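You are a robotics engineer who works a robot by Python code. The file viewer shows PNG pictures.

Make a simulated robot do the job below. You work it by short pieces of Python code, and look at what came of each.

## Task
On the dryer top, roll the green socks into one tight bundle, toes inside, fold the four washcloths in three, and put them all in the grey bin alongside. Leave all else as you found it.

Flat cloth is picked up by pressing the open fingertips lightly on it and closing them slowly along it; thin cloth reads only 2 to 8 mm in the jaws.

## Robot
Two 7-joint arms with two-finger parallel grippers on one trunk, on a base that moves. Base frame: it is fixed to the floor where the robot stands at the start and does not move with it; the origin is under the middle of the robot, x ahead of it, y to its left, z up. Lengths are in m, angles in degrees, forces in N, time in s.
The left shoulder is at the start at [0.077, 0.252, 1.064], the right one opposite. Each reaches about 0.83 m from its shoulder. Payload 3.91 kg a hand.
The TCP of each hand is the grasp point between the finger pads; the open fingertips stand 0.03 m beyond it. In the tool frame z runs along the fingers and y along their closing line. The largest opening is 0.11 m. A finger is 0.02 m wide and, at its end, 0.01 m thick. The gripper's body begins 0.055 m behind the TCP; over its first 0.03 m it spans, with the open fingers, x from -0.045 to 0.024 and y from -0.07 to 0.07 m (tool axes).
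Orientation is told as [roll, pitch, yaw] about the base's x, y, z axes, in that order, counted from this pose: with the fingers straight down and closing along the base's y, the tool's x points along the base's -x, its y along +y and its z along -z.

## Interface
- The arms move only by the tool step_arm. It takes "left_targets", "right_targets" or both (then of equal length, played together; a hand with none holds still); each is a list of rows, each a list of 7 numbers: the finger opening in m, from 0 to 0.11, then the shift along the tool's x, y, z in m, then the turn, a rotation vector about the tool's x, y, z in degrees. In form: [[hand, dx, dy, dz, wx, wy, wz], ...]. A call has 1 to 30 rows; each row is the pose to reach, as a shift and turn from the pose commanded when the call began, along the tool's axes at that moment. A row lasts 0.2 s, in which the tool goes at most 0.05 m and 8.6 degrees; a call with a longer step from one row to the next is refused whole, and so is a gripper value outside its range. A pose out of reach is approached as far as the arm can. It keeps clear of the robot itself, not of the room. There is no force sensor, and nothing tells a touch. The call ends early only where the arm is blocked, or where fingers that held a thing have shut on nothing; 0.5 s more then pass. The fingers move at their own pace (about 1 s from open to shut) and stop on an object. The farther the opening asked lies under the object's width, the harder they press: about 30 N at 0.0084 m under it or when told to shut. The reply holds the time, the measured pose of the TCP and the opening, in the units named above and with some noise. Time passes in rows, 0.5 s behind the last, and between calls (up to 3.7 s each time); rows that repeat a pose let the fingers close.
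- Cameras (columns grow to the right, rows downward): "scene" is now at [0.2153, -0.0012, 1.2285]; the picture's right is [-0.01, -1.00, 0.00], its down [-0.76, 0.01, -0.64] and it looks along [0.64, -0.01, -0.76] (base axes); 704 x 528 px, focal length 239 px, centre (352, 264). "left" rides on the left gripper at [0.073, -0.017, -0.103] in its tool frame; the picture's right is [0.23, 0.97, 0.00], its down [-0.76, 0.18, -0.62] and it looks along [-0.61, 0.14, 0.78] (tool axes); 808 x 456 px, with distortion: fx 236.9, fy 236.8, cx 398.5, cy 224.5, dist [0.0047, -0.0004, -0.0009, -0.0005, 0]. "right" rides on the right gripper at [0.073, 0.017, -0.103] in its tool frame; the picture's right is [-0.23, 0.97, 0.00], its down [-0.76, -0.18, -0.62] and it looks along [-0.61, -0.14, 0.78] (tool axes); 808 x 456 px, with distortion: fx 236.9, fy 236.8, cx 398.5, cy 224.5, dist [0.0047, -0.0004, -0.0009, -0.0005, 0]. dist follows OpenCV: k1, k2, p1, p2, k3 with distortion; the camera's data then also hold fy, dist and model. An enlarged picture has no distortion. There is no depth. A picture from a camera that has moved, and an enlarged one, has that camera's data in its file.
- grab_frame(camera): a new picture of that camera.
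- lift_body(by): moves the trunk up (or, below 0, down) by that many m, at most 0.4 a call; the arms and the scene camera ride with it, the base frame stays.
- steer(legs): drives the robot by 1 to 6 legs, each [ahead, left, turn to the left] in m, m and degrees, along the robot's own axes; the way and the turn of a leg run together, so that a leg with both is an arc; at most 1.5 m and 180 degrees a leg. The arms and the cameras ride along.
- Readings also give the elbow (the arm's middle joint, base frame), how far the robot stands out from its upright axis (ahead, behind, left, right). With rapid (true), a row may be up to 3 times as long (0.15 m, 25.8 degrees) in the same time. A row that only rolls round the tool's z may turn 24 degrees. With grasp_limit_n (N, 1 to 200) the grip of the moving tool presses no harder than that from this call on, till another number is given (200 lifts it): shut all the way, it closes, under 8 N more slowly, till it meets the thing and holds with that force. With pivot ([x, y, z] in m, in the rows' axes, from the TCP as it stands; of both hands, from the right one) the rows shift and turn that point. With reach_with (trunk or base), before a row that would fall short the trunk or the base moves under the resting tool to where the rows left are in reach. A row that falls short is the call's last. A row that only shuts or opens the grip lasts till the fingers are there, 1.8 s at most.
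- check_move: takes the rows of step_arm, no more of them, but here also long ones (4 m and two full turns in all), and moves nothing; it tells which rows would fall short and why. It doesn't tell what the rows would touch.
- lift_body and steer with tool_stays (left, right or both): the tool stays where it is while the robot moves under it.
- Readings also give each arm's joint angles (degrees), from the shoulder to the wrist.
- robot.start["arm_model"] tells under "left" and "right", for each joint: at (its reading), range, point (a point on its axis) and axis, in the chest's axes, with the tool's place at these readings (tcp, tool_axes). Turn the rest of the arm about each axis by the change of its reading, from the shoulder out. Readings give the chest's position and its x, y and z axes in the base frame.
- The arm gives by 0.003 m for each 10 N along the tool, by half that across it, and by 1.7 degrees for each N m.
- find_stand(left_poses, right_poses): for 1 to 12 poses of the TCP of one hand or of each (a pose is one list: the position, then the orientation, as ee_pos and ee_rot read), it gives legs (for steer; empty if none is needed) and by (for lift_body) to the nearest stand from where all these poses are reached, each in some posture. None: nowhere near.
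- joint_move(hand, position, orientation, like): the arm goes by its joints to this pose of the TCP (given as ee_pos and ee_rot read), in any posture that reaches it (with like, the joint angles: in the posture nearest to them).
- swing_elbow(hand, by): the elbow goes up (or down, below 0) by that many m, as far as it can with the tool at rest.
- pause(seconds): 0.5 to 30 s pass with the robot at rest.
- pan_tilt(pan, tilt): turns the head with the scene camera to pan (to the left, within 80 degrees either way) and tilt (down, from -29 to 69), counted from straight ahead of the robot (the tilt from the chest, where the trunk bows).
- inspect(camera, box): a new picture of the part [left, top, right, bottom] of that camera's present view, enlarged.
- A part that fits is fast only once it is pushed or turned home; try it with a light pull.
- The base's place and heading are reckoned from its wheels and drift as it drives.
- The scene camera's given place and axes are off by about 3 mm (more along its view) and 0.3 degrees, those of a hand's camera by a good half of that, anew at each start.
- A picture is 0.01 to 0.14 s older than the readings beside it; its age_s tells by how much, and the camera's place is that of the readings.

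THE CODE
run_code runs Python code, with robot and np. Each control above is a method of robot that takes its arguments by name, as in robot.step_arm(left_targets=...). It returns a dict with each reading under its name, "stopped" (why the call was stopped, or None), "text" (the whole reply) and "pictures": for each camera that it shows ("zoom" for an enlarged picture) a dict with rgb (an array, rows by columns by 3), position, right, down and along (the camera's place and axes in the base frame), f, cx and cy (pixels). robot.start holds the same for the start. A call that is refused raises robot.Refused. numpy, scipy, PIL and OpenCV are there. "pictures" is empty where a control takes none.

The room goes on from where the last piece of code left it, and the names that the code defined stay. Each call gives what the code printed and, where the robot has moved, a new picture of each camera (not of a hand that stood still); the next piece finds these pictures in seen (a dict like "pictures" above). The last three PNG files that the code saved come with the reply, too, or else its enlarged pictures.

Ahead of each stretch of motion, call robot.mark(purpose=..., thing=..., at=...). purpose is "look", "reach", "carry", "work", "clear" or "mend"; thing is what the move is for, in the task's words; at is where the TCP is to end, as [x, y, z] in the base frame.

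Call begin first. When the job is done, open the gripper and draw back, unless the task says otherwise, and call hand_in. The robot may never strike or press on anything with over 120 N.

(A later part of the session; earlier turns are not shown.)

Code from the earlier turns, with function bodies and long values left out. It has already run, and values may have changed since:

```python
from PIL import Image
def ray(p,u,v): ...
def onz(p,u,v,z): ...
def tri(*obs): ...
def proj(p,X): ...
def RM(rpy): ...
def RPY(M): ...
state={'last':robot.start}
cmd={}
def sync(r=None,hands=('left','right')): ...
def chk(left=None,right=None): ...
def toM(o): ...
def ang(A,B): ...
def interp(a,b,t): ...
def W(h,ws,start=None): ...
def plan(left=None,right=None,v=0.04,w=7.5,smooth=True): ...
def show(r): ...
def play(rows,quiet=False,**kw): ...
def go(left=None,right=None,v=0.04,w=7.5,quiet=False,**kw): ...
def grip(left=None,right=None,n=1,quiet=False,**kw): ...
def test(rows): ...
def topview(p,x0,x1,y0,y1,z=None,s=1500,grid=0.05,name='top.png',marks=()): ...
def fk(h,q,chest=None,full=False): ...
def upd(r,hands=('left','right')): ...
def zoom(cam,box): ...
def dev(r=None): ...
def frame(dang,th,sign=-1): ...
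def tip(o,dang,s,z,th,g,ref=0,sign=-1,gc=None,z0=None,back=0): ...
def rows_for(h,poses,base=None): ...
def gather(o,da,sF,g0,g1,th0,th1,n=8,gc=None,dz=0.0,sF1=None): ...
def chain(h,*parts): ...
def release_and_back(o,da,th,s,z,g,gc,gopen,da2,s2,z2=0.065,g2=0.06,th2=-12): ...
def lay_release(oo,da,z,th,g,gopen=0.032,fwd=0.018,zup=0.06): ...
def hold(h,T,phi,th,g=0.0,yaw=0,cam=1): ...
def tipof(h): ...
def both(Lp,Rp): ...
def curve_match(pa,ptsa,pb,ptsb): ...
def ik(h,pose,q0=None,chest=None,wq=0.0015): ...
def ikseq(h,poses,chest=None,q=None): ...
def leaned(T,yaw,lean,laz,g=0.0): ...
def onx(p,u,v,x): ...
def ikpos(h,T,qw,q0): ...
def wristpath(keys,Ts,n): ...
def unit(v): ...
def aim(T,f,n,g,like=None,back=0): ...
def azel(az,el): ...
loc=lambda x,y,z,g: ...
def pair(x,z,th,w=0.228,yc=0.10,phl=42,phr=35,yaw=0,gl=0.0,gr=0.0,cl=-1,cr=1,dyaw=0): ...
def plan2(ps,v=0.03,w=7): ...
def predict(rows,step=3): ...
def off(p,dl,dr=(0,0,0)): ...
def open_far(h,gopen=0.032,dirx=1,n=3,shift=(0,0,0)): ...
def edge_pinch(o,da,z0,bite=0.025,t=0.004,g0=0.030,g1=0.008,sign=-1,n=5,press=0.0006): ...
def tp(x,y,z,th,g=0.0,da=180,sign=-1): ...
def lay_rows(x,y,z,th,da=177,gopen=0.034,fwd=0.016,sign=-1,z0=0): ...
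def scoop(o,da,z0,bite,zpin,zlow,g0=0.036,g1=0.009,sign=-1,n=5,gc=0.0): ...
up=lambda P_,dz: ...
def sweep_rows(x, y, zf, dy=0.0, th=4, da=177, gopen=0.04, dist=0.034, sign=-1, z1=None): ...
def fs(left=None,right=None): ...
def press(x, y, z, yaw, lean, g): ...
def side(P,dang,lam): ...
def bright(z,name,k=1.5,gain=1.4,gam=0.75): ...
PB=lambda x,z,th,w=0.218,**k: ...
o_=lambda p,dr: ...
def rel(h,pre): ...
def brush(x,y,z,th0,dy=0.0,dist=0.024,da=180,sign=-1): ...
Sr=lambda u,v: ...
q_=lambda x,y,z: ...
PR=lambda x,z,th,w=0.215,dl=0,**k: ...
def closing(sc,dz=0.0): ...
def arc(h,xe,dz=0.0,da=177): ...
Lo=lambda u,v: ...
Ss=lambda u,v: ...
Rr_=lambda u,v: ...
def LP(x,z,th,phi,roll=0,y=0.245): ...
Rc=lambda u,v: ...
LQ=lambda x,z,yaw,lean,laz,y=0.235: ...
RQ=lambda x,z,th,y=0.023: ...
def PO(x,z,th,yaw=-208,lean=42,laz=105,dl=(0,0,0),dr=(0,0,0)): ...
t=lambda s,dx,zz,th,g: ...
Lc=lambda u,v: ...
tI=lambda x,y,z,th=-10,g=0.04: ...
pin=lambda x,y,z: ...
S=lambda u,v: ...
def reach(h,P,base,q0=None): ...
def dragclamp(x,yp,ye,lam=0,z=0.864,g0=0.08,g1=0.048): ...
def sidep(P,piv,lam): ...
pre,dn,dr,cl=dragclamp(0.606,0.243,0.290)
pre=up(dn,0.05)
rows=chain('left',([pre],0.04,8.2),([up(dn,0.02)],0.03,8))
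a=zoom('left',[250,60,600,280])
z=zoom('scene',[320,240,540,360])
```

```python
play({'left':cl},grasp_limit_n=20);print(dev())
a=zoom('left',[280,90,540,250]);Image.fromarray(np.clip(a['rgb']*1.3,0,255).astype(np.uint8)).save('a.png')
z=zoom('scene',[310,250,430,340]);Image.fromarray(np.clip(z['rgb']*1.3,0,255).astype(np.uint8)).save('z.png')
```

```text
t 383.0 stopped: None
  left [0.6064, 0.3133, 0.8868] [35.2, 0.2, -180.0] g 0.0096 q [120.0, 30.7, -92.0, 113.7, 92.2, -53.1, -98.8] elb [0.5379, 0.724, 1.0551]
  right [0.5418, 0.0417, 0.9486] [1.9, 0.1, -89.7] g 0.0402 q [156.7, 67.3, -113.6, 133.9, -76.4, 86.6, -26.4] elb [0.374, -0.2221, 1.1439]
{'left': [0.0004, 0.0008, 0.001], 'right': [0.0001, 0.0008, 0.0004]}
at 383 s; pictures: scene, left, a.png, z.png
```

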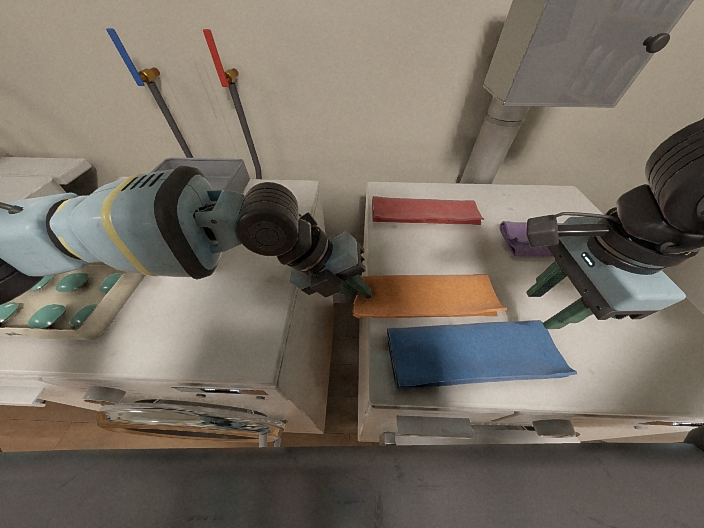

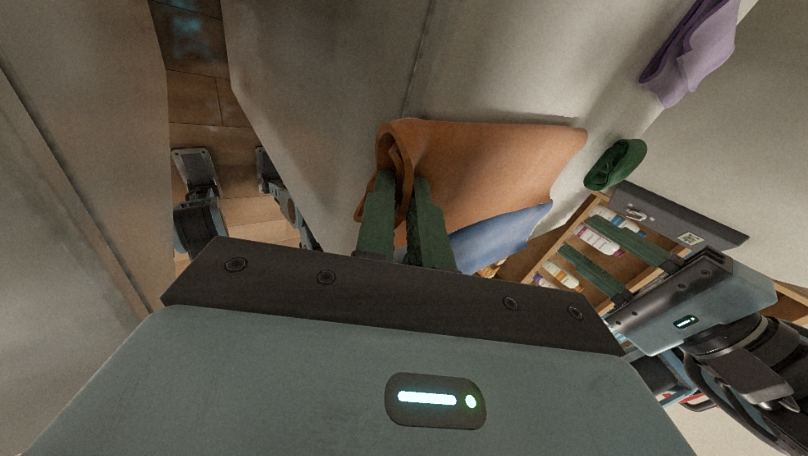

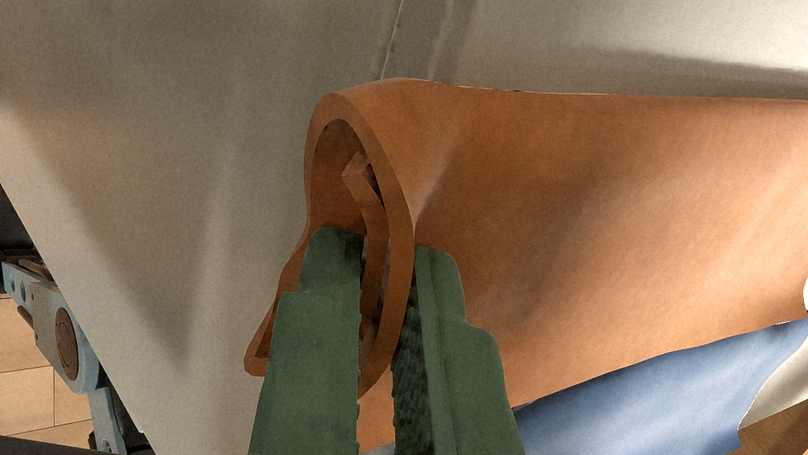

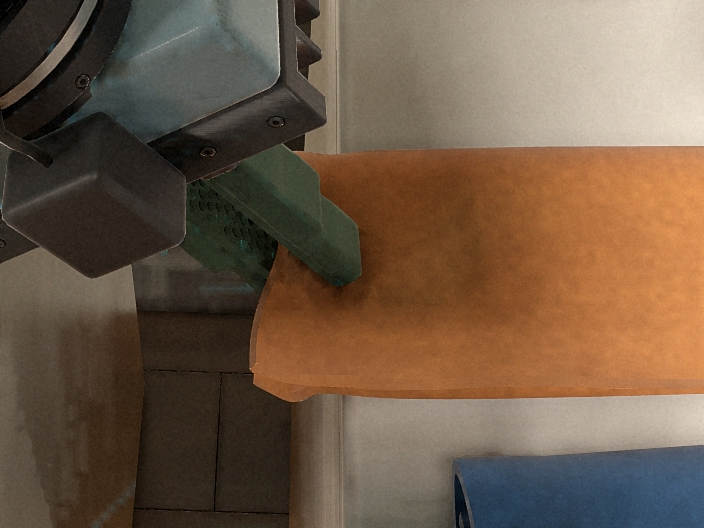

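```python
def ty(x,y,z,th,da=90,g=0.0): return tp(x,y,z,th,g,da,-1)
print(tipof('left'))
rows=plan(left=[ty(0.606,0.290,0.90,37),ty(0.608,0.275,0.98,42),ty(0.61,0.27,1.055,45)],v=[0.02,0.03,0.025],w=6)
predict(rows)
robot.mark(purpose='carry',thing='folded orange washcloth',at=[0.77,0.769,0.905])
play(rows)
z=zoom('scene',[290,100,510,340]);Image.fromarray(np.clip(z['rgb']*1.3,0,255).astype(np.uint8)).save('z.png')
b=robot.grab_frame(camera='right')['pictures']['right'];Image.fromarray(b['rgb']).save('b.png')
```

```text
[0.606  0.2953 0.8613]
left (q4,q5,q6,q7,elbow z) [(113, 99, -55, -99, np.float64(1.08)), (110, 107, -58, -99, np.float64(1.11)), (107, 111, -60, -99, np.float64(1.12))]
t 385.3 stopped: None
  left [0.6097, 0.2918, 1.0762] [44.8, 0.1, -180.0] g 0.0056 q [132.0, 28.7, -76.7, 107.6, 111.1, -60.0, -99.5] elb [0.537, 0.714, 1.1281]
  right [0.542, 0.0417, 0.9485] [1.9, 0.1, -89.7] g 0.0402 q [156.5, 67.3, -113.8, 134.0, -76.6, 86.4, -26.4] elb [0.3741, -0.2219, 1.145]
at 385 s; pictures: scene, left, z.png, b.png
```

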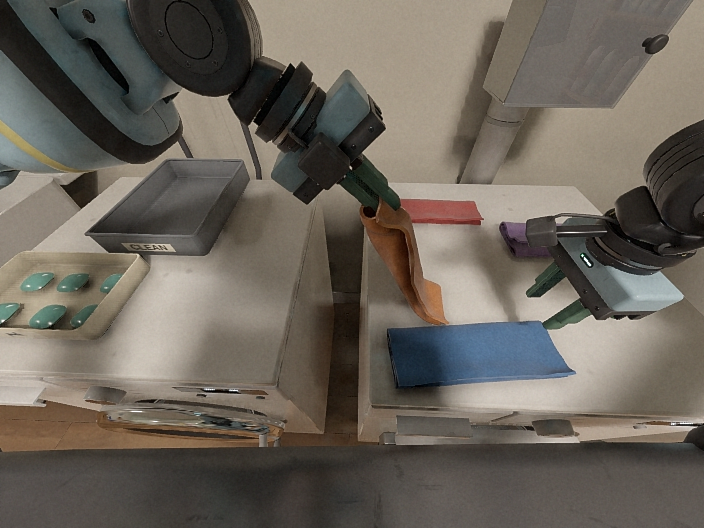

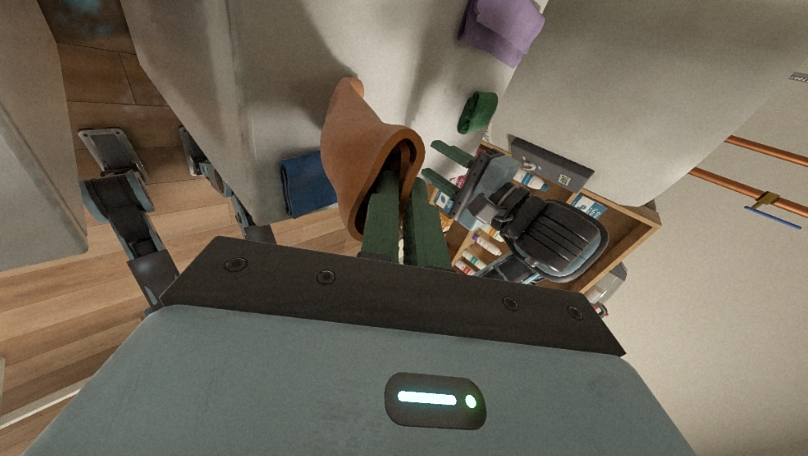

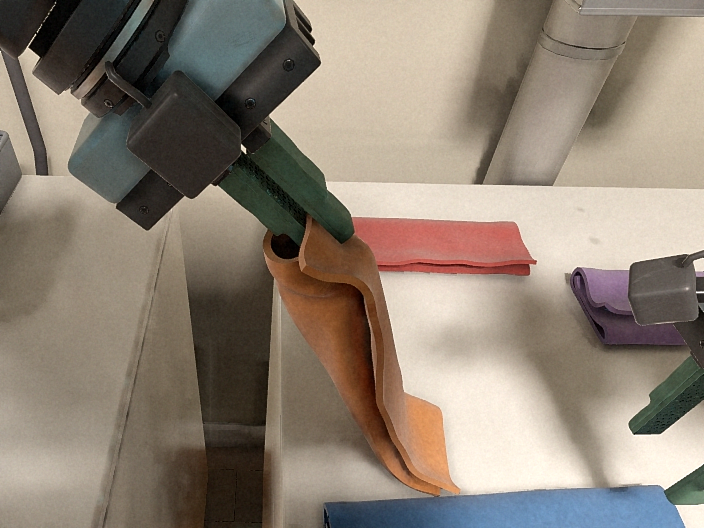

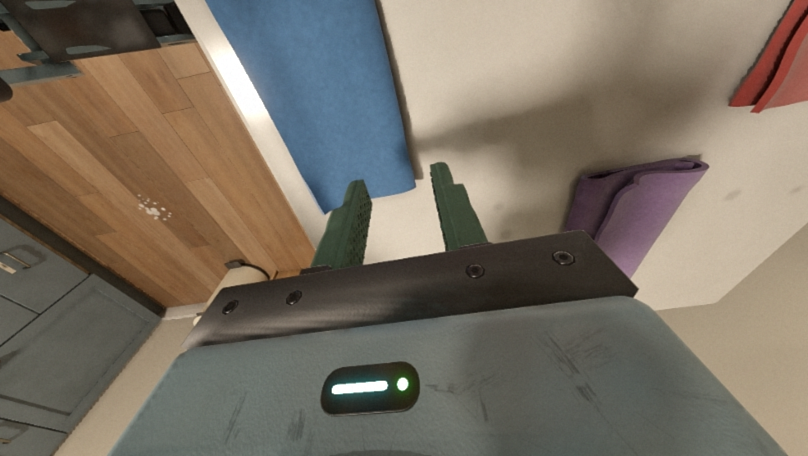

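```python
a=zoom('left',[290,100,500,250]);Image.fromarray(np.clip(a['rgb']*1.5,0,255).astype(np.uint8)).save('a.png')
z=zoom('scene',[335,170,445,260]);Image.fromarray(np.clip(z['rgb']*1.4,0,255).astype(np.uint8)).save('z.png')
Bz=zoom('scene',[80,140,260,275]);Image.fromarray(np.clip(Bz['rgb']*1.5,0,255).astype(np.uint8)).save('b1.png')
```

```text
at 385 s; pictures: a.png, z.png, b1.png
```

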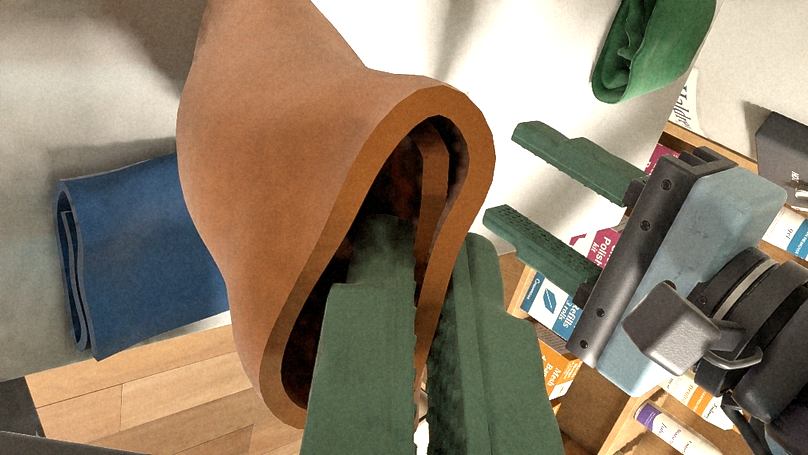

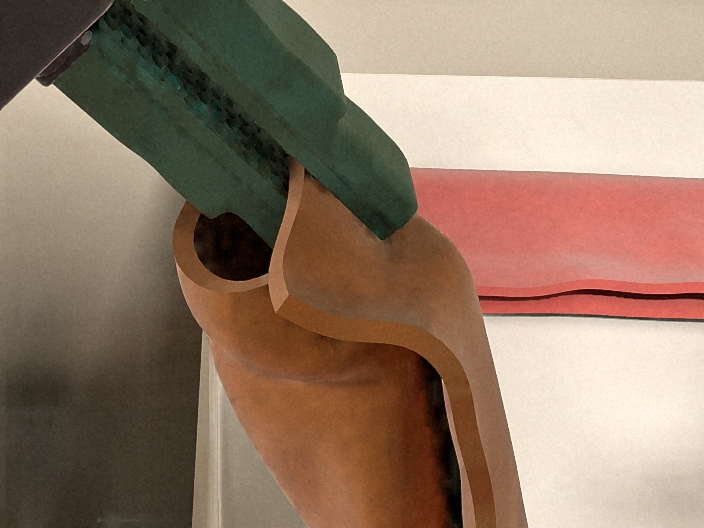

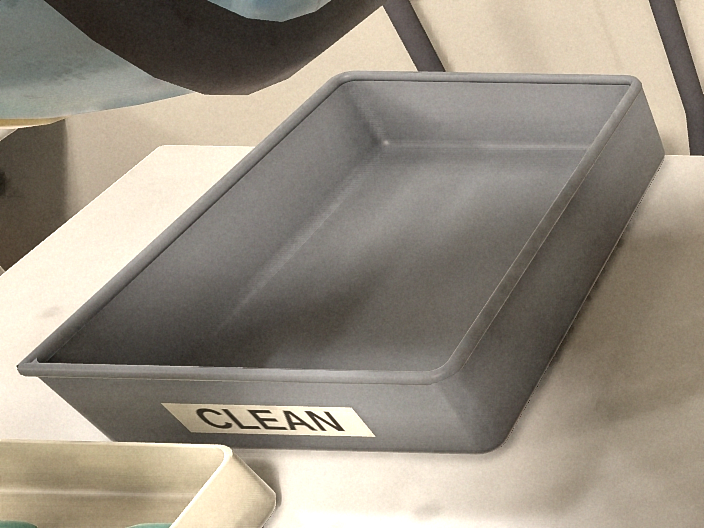

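```python
for nm,uv,z_ in [('inFL',(345,82),0.914),('inFR',(630,85),0.914),('floorFL',(385,146),0.86),('floorF',(590,149),0.86),('inNL',(40,361),0.916),('inNR',(440,369),0.916),('baseFR',(664,155),0.856),('baseNR',(497,450),0.856)]:
    print(nm,onz(Bz,*uv,z_).round(3))
def bez(ps,t):
    ps=[np.array(p,float) for p in ps]
    while len(ps)>1: ps=[a*(1-t)+b*t for a,b in zip(ps[:-1],ps[1:])]
    return ps[0]
def smooth_path(ps,M0,M1,N,g=0.0,r0=0.1,r1=0.95,ramp=0.3):
    tt=np.linspace(0,1,400);pts=np.array([bez(ps,t) for t in tt]);s=np.concatenate([[0],np.cumsum(np.linalg.norm(np.diff(pts,axis=0),axis=1))]);s/=s[-1]
    u=np.linspace(0,1,1001);v=np.minimum(1,np.minimum(u,1-u)/ramp);v=np.sin(v*np.pi/2)**1.5;S=np.cumsum(v);S=(S-S[0])/(S[-1]-S[0])
    out=[]
    for k in range(1,N+1):
        sk=np.interp(k/N,u,S);T=np.array([np.interp(sk,s,pts[:,i]) for i in range(3)])
        w_=np.clip((sk-r0)/(r1-r0),0,1);w_=0.5*w_+0.5*(3*w_**2-2*w_**3)
        M=interp((T,M0,0),(T,M1,0),w_)[1];out.append((T-0.03*M[:,2],M,g))
    return out
def steps(h,rows):
    pr=cmd[h];o=[]
    for P_ in rows: o.append((np.linalg.norm(P_[0]-pr[0]),ang(P_[1],pr[1])));pr=P_
    o=np.array(o);print(len(rows),'rows, max step',o.max(0).round(3))
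end=tp(0.975,0.768,1.12,58,0,177)
car=smooth_path([tipof('left'),(0.61,0.265,1.19),(0.70,0.50,1.19),(0.84,0.80,1.25),(0.975,0.768,1.12)],cmd['left'][1],end[1],26)
steps('left',car);predict({'left':car})
for P_ in car[1::2]: print((P_[0]+0.03*P_[1][:,2]).round(3),(P_[0]-0.19*P_[1][:,2]).round(3))
```

```text
inFL [1.018 0.821 0.914]
inFR [1.011 0.62  0.914]
floorFL [1.028 0.827 0.86 ]
floorF [1.022 0.672 0.86 ]
inNL [0.729 0.831 0.916]
inNR [0.721 0.63  0.916]
baseFR [1.019 0.618 0.856]
baseNR [0.721 0.63  0.856]
26 rows, max step [0.037 6.76 ]
left (q4,q5,q6,q7,elbow z) [(106, 113, -62, -100, np.float64(1.14)), (100, 119, -70, -103, np.float64(1.16)), (98, 119, -73, -101, np.float64(1.16)), (96, 112, -73, -96, np.float64(1.16)), (91, 101, -71, -89, np.float64(1.15)), (80, 89, -67, -83, np.float64(1.15)), (62, 82, -58, -82, np.float64(1.14)), (49, 82, -53, -86, np.float64(1.14)), (48, 82, -52, -87, np.float64(1.13))]
[0.61  0.27  1.063] [0.61  0.426 1.218]
[0.614 0.278 1.094] [0.614 0.433 1.25 ]
[0.629 0.316 1.135] [0.623 0.472 1.29 ]
[0.656 0.378 1.163] [0.626 0.534 1.315]
[0.687 0.445 1.181] [0.624 0.596 1.328]
[0.721 0.513 1.191] [0.622 0.649 1.333]
[0.757 0.579 1.197] [0.626 0.693 1.332]
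[0.798 0.643 1.198] [0.641 0.728 1.327]
[0.845 0.703 1.192] [0.67  0.756 1.315]
[0.898 0.75  1.174] [0.715 0.777 1.293]
[0.945 0.769 1.146] [0.759 0.78  1.262]
[0.97  0.769 1.125] [0.783 0.779 1.242]
[0.975 0.768 1.12 ] [0.789 0.778 1.237]
at 385 s; pictures: none, as the robot has not moved
```

```python
car=smooth_path([tipof('left'),(0.61,0.265,1.18),(0.70,0.50,1.17),(0.84,0.80,1.23),(0.975,0.766,1.12)],cmd['left'][1],end[1],26)
steps('left',car);print([round((P_[0]+0.03*P_[1][:,2])[2],3) for P_ in car[9:20]])
play({'left':car});print(dev(),state['last']['chest position'])
z=zoom('scene',[80,60,300,270]);Image.fromarray(np.clip(z['rgb']*1.4,0,255).astype(np.uint8)).save('z.png')
```

```text
26 rows, max step [0.036 6.76 ]
[np.float64(1.168), np.float64(1.173), np.float64(1.177), np.float64(1.18), np.float64(1.182), np.float64(1.183), np.float64(1.183), np.float64(1.182), np.float64(1.179), np.float64(1.174), np.float64(1.166)]
t 390.8 stopped: None
  left [0.9505, 0.7673, 1.1367] [57.9, 0.0, -93.1] g 0.0056 q [134.5, 40.8, -78.2, 47.0, 80.4, -53.2, -87.0] elb [0.5, 0.7749, 1.1308]
  right [0.5419, 0.0415, 0.9485] [1.9, 0.1, -89.7] g 0.0402 q [156.7, 67.3, -113.6, 133.9, -76.4, 86.6, -26.4] elb [0.3741, -0.2219, 1.1439]
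{'left': [0.0009, -0.0, 0.0008], 'right': [0.0002, 0.0006, 0.0003]} [0.2216, 0.3263, 1.0773]
at 391 s; pictures: scene, left, z.png
```

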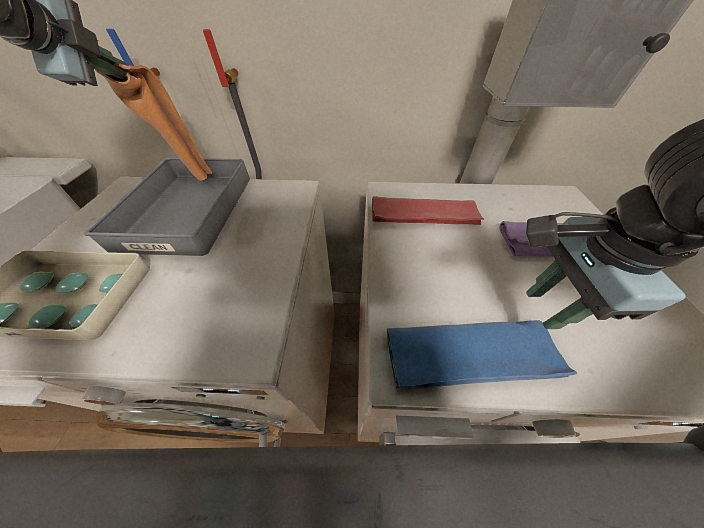

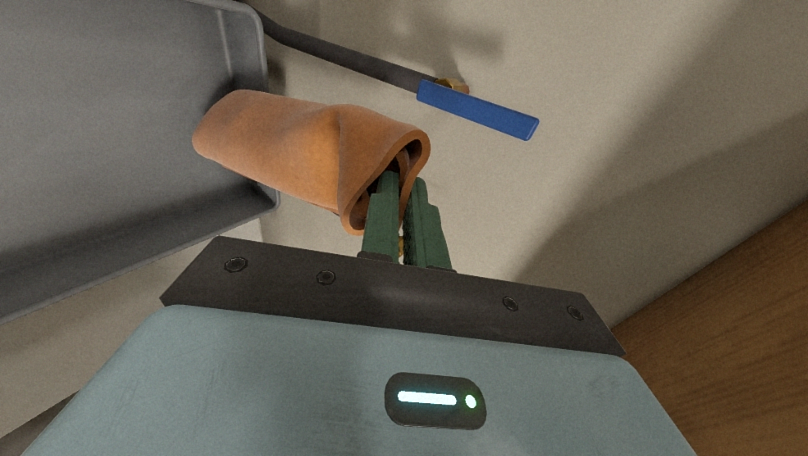

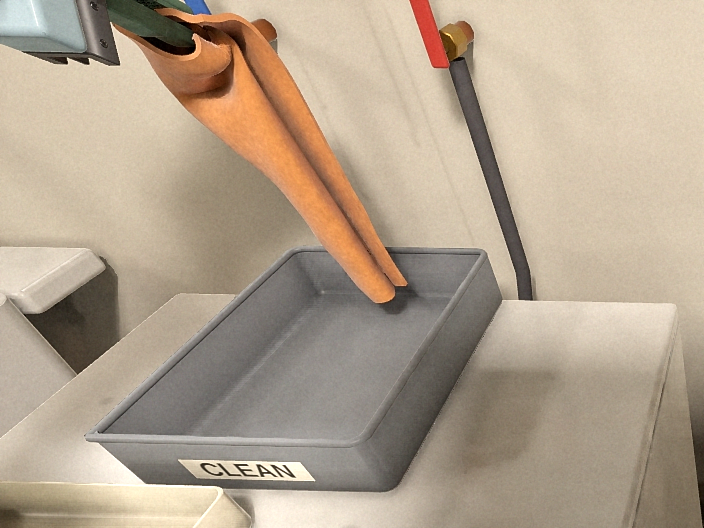

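```python
a=zoom('left',[150,20,450,250]);Image.fromarray(np.clip(a['rgb']*1.3,0,255).astype(np.uint8)).save('a.png')
z=zoom('scene',[140,110,260,200]);Image.fromarray(np.clip(z['rgb']*1.4,0,255).astype(np.uint8)).save('z.png')
pl=robot.grab_frame(camera='left')['pictures']['left']
_=topview(pl,0.80,1.08,0.58,0.88,z=0.875,s=2500,name='t.png')
print(proj(z,[tipof('left')]),pl['position'])
```

```text
[[ -98.6312 -244.6183]] [0.8584 0.8447 1.176 ]
at 391 s; pictures: a.png, z.png, t.png
```

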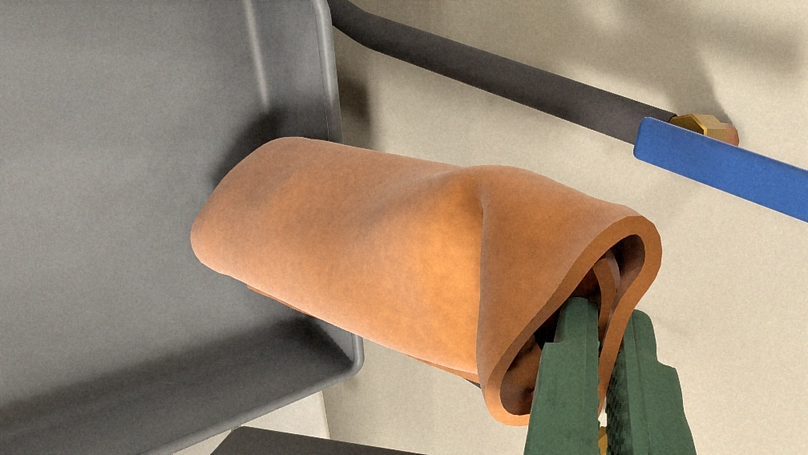

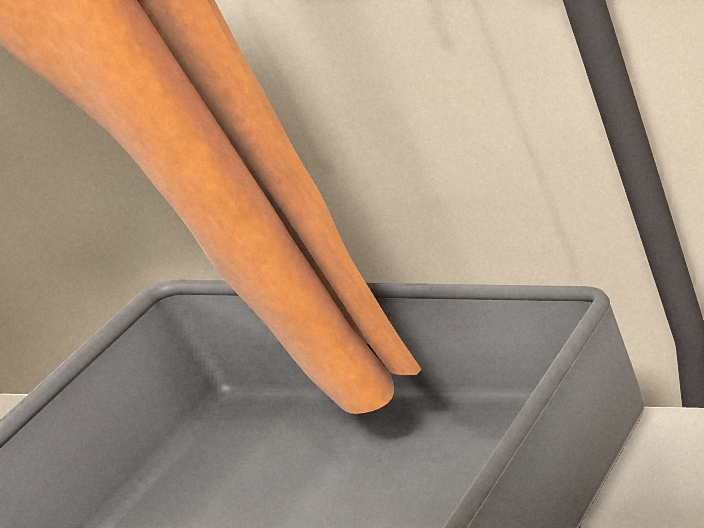

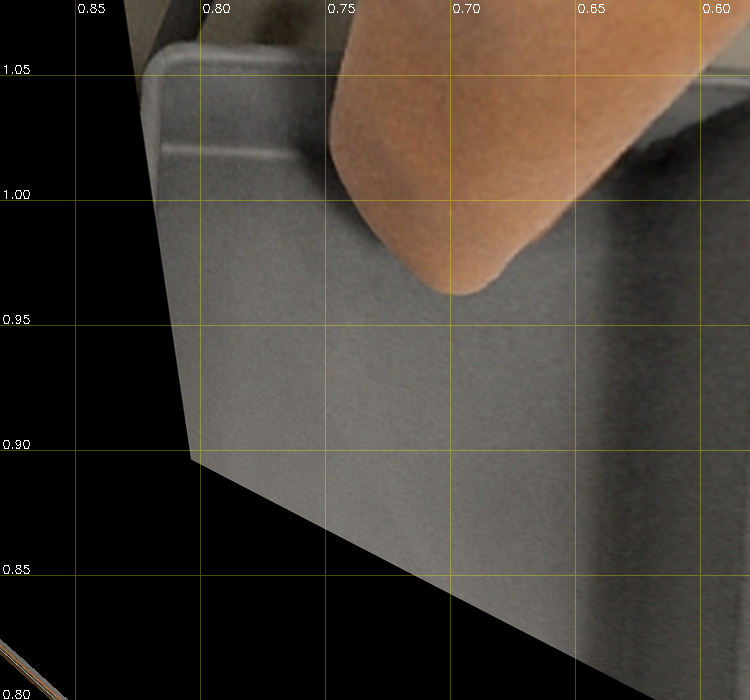

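```python
for uv in [(193,245),(205,262),(230,275)]:
    print(tri((z,365,412),(a,*uv)))
print(tri((z,420,373),(a,248,288)),tri((z,420,373),(a,262,295)))
for zz in (0.87,0.88,0.89): print(zz,[onz(a,*uv,zz).round(3) for uv in [(192,238),(272,140)]],onz(z,365,412,zz).round(3),onz(z,420,373,zz).round(3))
P1=tp(0.957,0.79,1.118,58,0,177+32)
rows=plan(left=[P1],v=0.012,w=4.5);predict(rows,2);test(rows);
```

```text
(array([0.9543, 0.7103, 0.8946]), [0.002674765146633693, 0.002674765146633457])
(array([0.9522, 0.7055, 0.899 ]), [0.006162903397961841, 0.006162903397961934])
(array([0.9548, 0.702 , 0.9029]), [0.011743813038718012, 0.011743813038718059])
(array([0.9682, 0.6862, 0.9055]), [0.0026717941314460284, 0.00267179413144624]) (array([0.97  , 0.6842, 0.9078]), [0.006159581693061187, 0.00615958169306124])
0.87 [array([0.966, 0.7  , 0.87 ]), array([1.02 , 0.745, 0.87 ])] [0.992 0.738 0.87 ] [1.028 0.725 0.87 ]
0.88 [array([0.962, 0.705, 0.88 ]), array([1.015, 0.749, 0.88 ])] [0.975 0.727 0.88 ] [1.01  0.714 0.88 ]
0.89 [array([0.959, 0.71 , 0.89 ]), array([1.01 , 0.752, 0.89 ])] [0.958 0.715 0.89 ] [0.992 0.703 0.89 ]
left (q4,q5,q6,q7,elbow z) [(53, 71, -54, -72, np.float64(1.13)), (56, 63, -57, -59, np.float64(1.14)), (57, 56, -61, -49, np.float64(1.14)), (56, 51, -66, -40, np.float64(1.14)), (56, 51, -66, -40, np.float64(1.14))]
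8 rows: every row is in reach
at 391 s; pictures: scene
```

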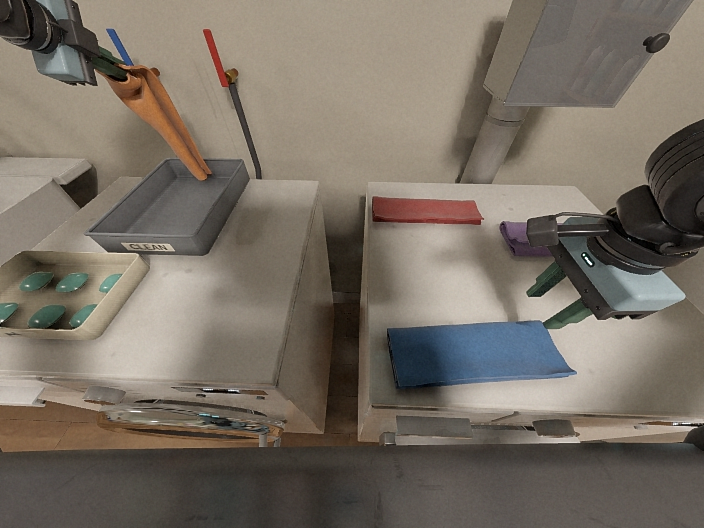

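```python
P1=tp(0.952,0.793,1.112,57,0,177+40)
rr=smooth_path([tipof('left'),P1[0]+0.03*P1[1][:,2]],cmd['left'][1],P1[1],9,r0=0,r1=1,ramp=0.4)
steps('left',rr);predict({'left':rr})
play({'left':rr});print(dev())
a=zoom('left',[130,20,450,280]);Image.fromarray(np.clip(a['rgb']*1.3,0,255).astype(np.uint8)).save('a.png')
z=zoom('scene',[100,70,260,200]);Image.fromarray(np.clip(z['rgb']*1.4,0,255).astype(np.uint8)).save('z.png')
pl=robot.grab_frame(camera='left')['pictures']['left']
_=topview(pl,0.80,1.08,0.58,0.88,z=0.875,s=2500,name='t.png')
```

```text
9 rows, max step [0.004 8.563]
left (q4,q5,q6,q7,elbow z) [(53, 71, -54, -72, np.float64(1.13)), (55, 51, -67, -40, np.float64(1.14)), (53, 48, -72, -33, np.float64(1.15)), (53, 48, -72, -33, np.float64(1.15))]
t 393.0 stopped: None
  left [0.9319, 0.7777, 1.1291] [57.1, 0.0, -53.1] g 0.0054 q [138.4, 35.3, -91.3, 53.2, 49.1, -71.2, -32.8] elb [0.5139, 0.747, 1.1509]
  right [0.5419, 0.0416, 0.9485] [1.9, 0.1, -89.7] g 0.0402 q [156.3, 67.3, -113.9, 134.0, -76.8, 86.3, -26.4] elb [0.3739, -0.222, 1.1459]
{'left': [-0.0, -0.0002, 0.0008], 'right': [0.0002, 0.0007, 0.0003]}
at 393 s; pictures: scene, left, a.png, z.png, t.png
```

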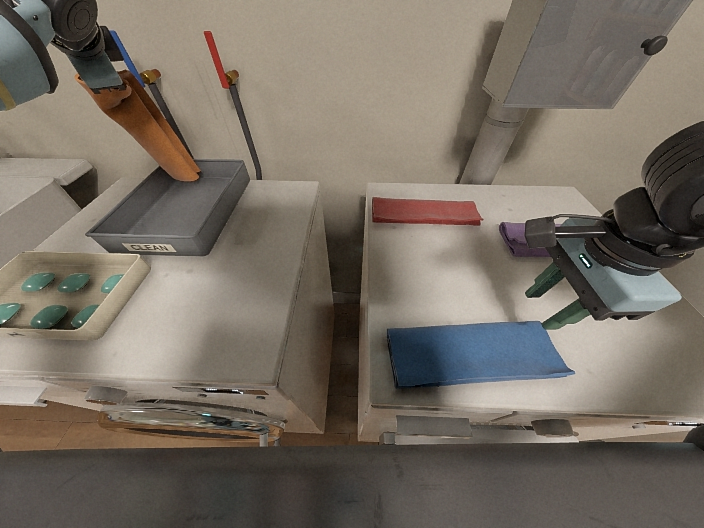

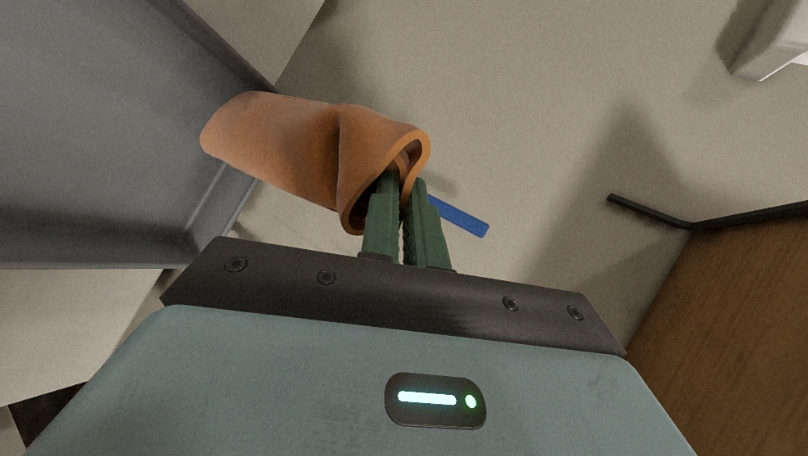

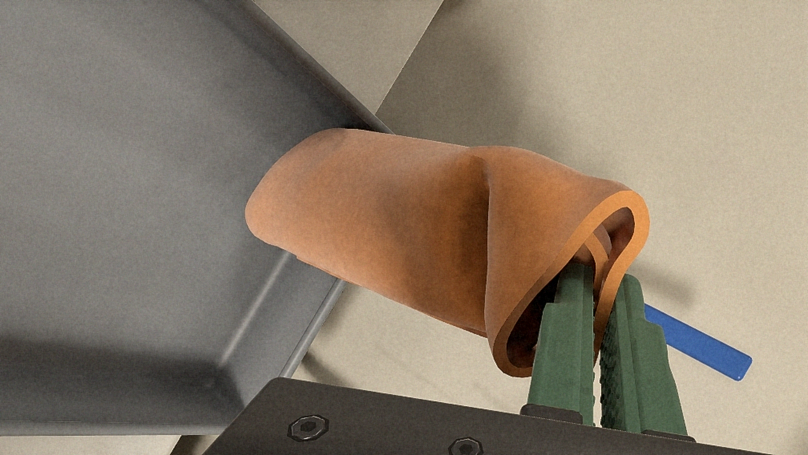

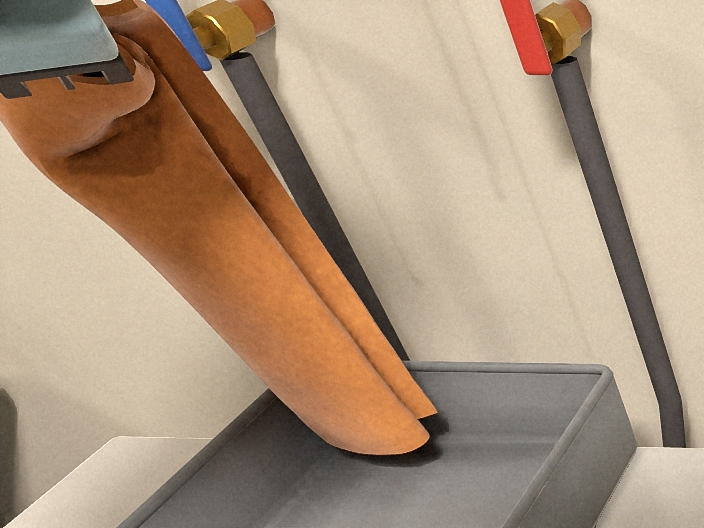

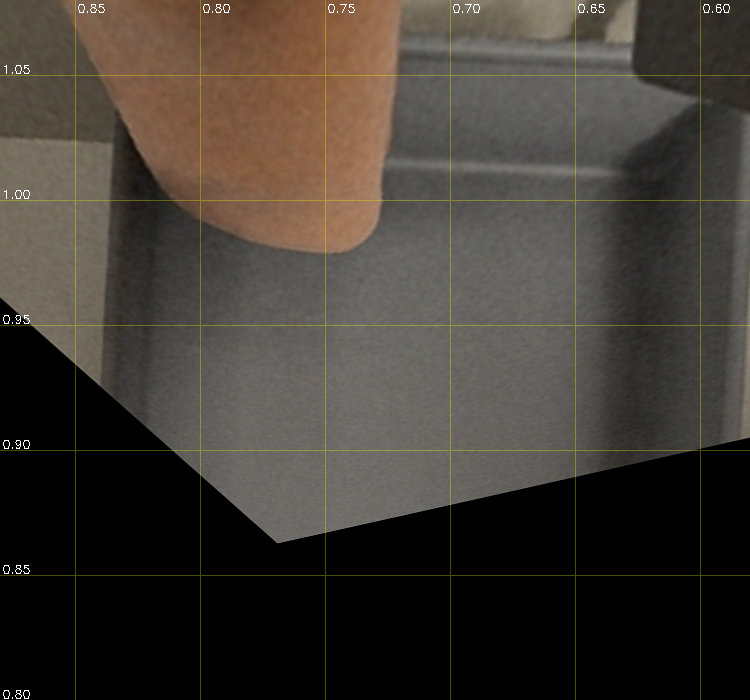

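```python
wp=[tp(0.947,0.792,1.09,56,0,215),tp(0.92,0.789,1.063,52,0,207),tp(0.885,0.785,1.028,46,0,197),tp(0.855,0.782,0.993,40,0,190)]
rows=plan(left=wp,v=0.016,w=4.5);steps('left',rows['left']);predict(rows)
play(rows)
a=zoom('left',[130,20,450,280]);Image.fromarray(np.clip(a['rgb']*1.3,0,255).astype(np.uint8)).save('a.png')
z=zoom('scene',[60,110,260,260]);Image.fromarray(np.clip(z['rgb']*1.4,0,255).astype(np.uint8)).save('z.png')
```

```text
10 rows, max step [0.015 3.694]
left (q4,q5,q6,q7,elbow z) [(66, 53, -70, -34, np.float64(1.13)), (76, 61, -68, -42, np.float64(1.12)), (82, 69, -67, -51, np.float64(1.11)), (83, 71, -67, -54, np.float64(1.1))]
t 396.5 stopped: None
  left [0.8362, 0.7791, 1.0156] [40.3, -0.2, -80.0] g 0.0056 q [133.7, 59.8, -91.0, 83.2, 72.0, -66.2, -53.4] elb [0.4259, 0.8521, 1.1059]
  right [0.5419, 0.0417, 0.9486] [1.9, 0.1, -89.7] g 0.0402 q [156.5, 67.3, -113.7, 134.0, -76.6, 86.4, -26.4] elb [0.3739, -0.222, 1.145]
at 397 s; pictures: scene, left, a.png, z.png
```

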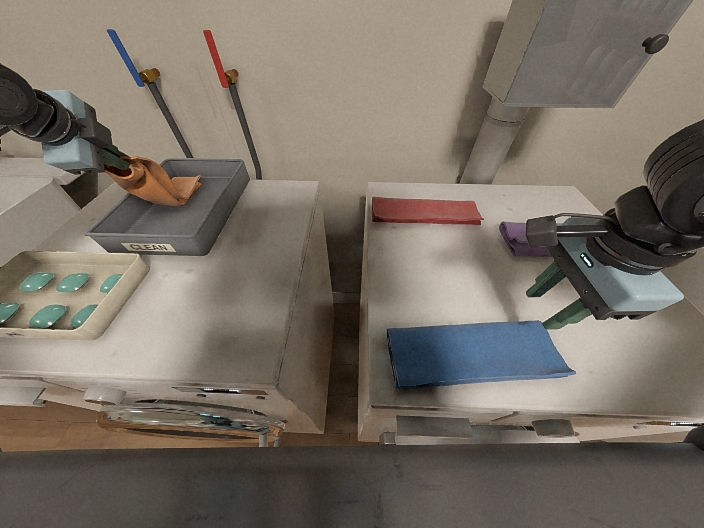

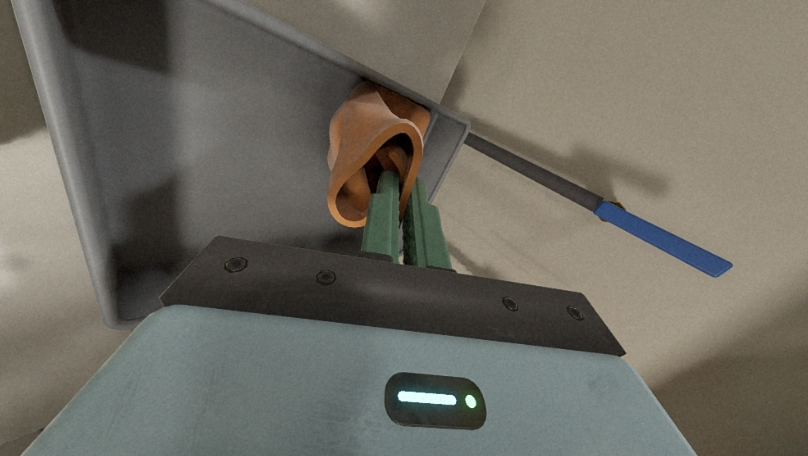

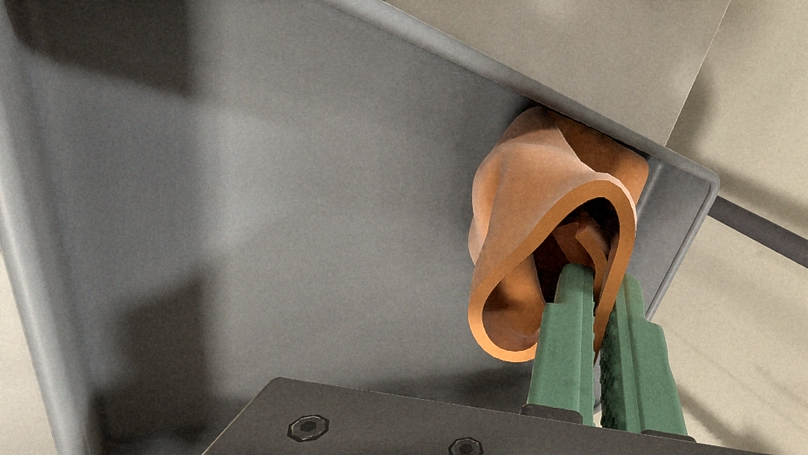

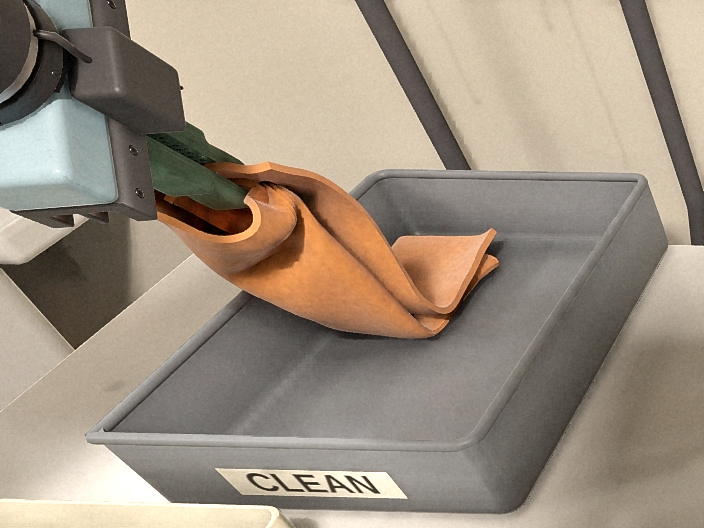

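```python
print(onz(z,497,262,0.868).round(3),onz(z,402,238,0.872).round(3),onz(z,432,336,0.862).round(3),onz(a,648,160,0.87).round(3))
wp=[tp(0.825,0.781,0.955,35,0,186),tp(0.797,0.780,0.918,30,0,183),tp(0.775,0.779,0.888,25,0,181)]
rows=plan(left=wp,v=0.016,w=4.5);steps('left',rows['left']);predict(rows)
play(rows);print(dev())
a=zoom('left',[230,20,550,280]);Image.fromarray(np.clip(a['rgb']*1.3,0,255).astype(np.uint8)).save('a.png')
z=zoom('scene',[70,135,250,270]);Image.fromarray(np.clip(z['rgb']*1.4,0,255).astype(np.uint8)).save('z.png')
```

```text
[0.976 0.736 0.868] [1.005 0.822 0.872] [0.888 0.752 0.862] [1.006 0.816 0.87 ]
8 rows, max step [0.016 2.41 ]
left (q4,q5,q6,q7,elbow z) [(88, 76, -67, -57, np.float64(1.1)), (91, 79, -67, -61, np.float64(1.09)), (92, 81, -69, -63, np.float64(1.08))]
t 398.8 stopped: None
  left [0.7622, 0.7791, 0.9155] [24.8, 0.0, -89.1] g 0.0056 q [129.0, 67.6, -95.5, 91.9, 81.8, -68.5, -63.2] elb [0.39, 0.875, 1.0819]
  right [0.5418, 0.0415, 0.9487] [1.9, 0.1, -89.7] g 0.0402 q [156.8, 67.4, -113.6, 133.9, -76.3, 86.6, -26.4] elb [0.3741, -0.2218, 1.1442]
{'left': [-0.0001, 0.0003, 0.0003], 'right': [0.0001, 0.0006, 0.0005]}
at 399 s; pictures: scene, left, a.png, z.png
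```

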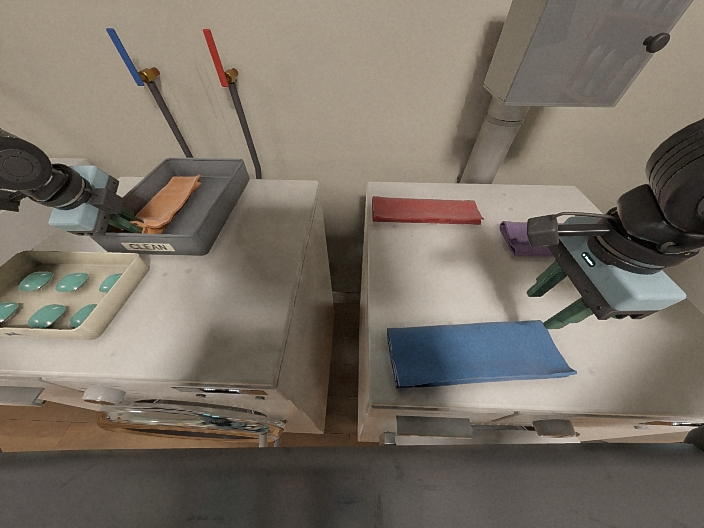

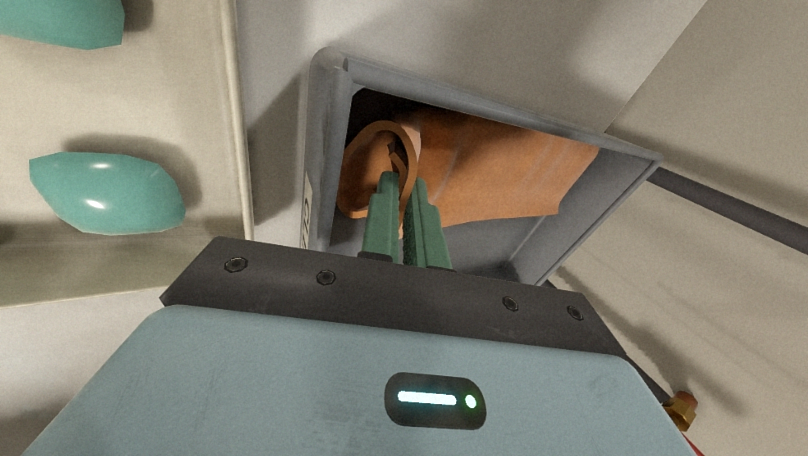

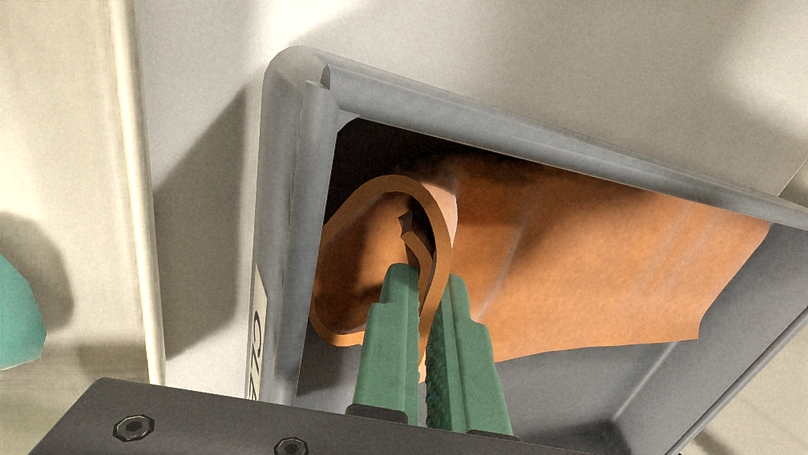

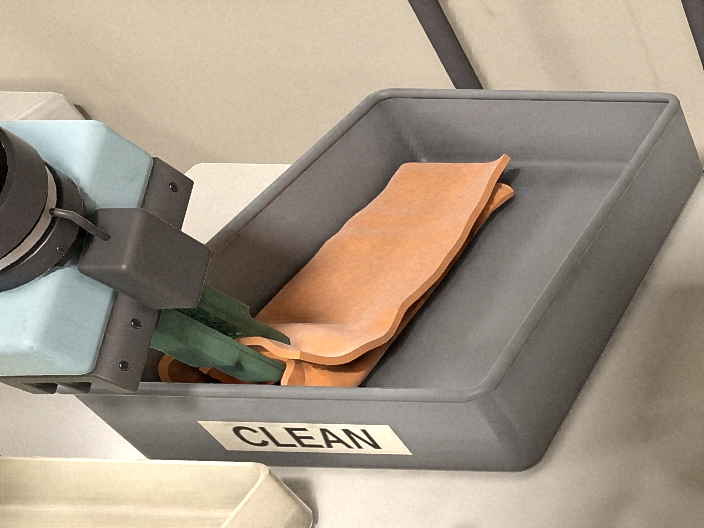

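```python
def release_rows(h,gopen=0.022,rise=0.075):
    p,M,_=cmd[h];n=M[:,1]*np.sign(M[0,1]);f=M[:,2]   # n: toward the far finger
    o=[(p+n*(g-0.006)/2,M,g) for g in (0.014,gopen)]
    b=o[-1][0]
    o+=[(b-f*0.008,M,gopen),(b-f*0.018+np.array([-0.002,0,0]),M,gopen),(b-f*0.03+np.array([-0.005,0,0]),M,gopen),(b-f*0.048+np.array([-0.005,0,0]),M,gopen),(b-f*rise+np.array([-0.005,0,0]),M,gopen)]
    return o
rr=release_rows('left')
robot.mark(purpose='clear',thing='folded orange washcloth',at=rr[-1][0].round(3).tolist())
play({'left':rr});print(dev())
a=zoom('left',[280,60,600,280]);Image.fromarray(np.clip(a['rgb']*1.3,0,255).astype(np.uint8)).save('a.png')
z=zoom('scene',[70,135,250,270]);Image.fromarray(np.clip(z['rgb']*1.4,0,255).astype(np.uint8)).save('z.png')
```

```text
t 400.8 stopped: None
  left [0.7331, 0.779, 0.9869] [25.1, 0.1, -89.1] g 0.0224 q [134.8, 71.1, -90.1, 97.0, 84.2, -79.0, -62.8] elb [0.3701, 0.8841, 1.0962]
  right [0.542, 0.0416, 0.9485] [1.9, 0.1, -89.7] g 0.0402 q [156.7, 67.4, -113.6, 133.9, -76.4, 86.6, -26.4] elb [0.374, -0.2219, 1.1429]
{'left': [0.0002, 0.0006, 0.0004], 'right': [0.0003, 0.0007, 0.0003]}
at 401 s; pictures: scene, left, a.png, z.png
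```

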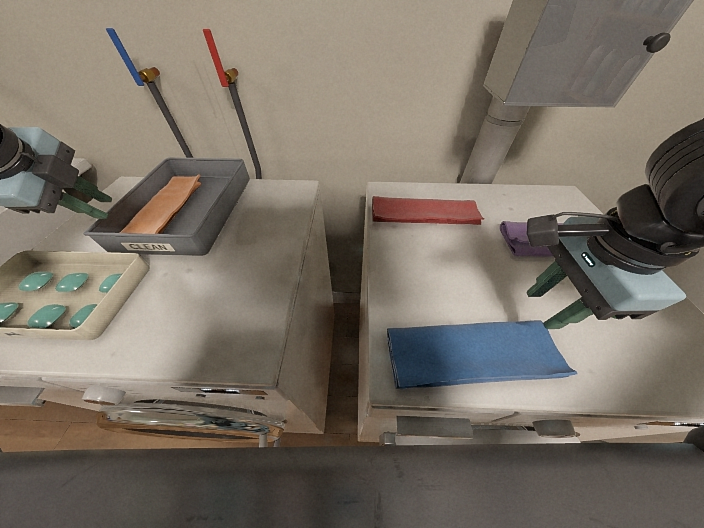

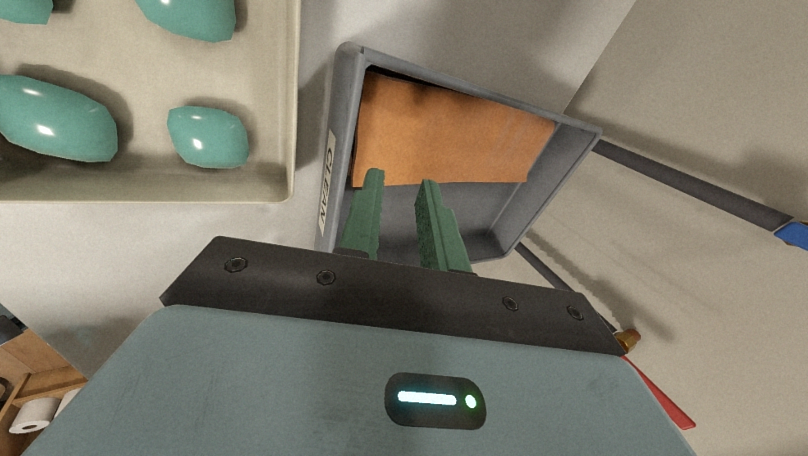

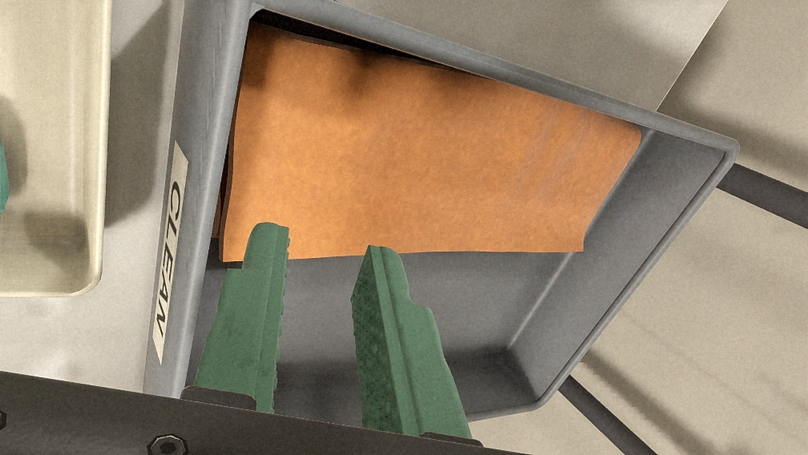

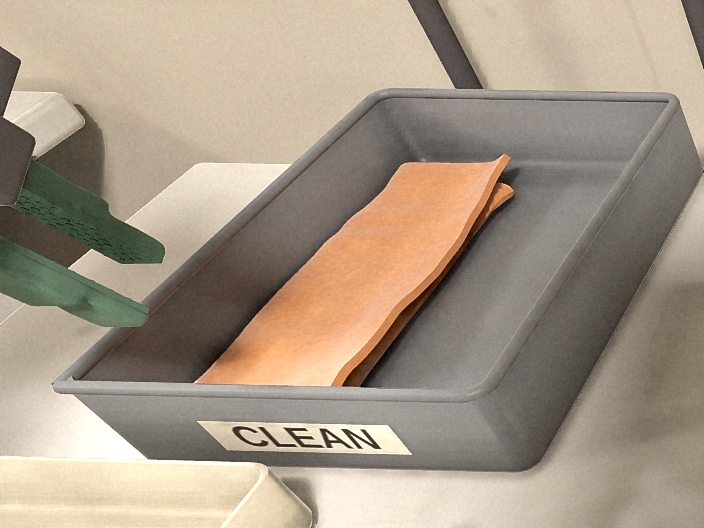

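```python
pl=robot.grab_frame(camera='left')['pictures']['left']
_=topview(pl,0.68,1.06,0.58,0.88,z=0.874,s=2200,name='t.png')
a=zoom('left',[310,50,450,200]);Image.fromarray(np.clip(a['rgb']*1.6,0,255).astype(np.uint8)).save('a.png')
z=zoom('scene',[115,165,215,240]);Image.fromarray(np.clip(z['rgb']*1.4,0,255).astype(np.uint8)).save('z.png')
```

```text
at 401 s; pictures: t.png, a.png, z.png
```

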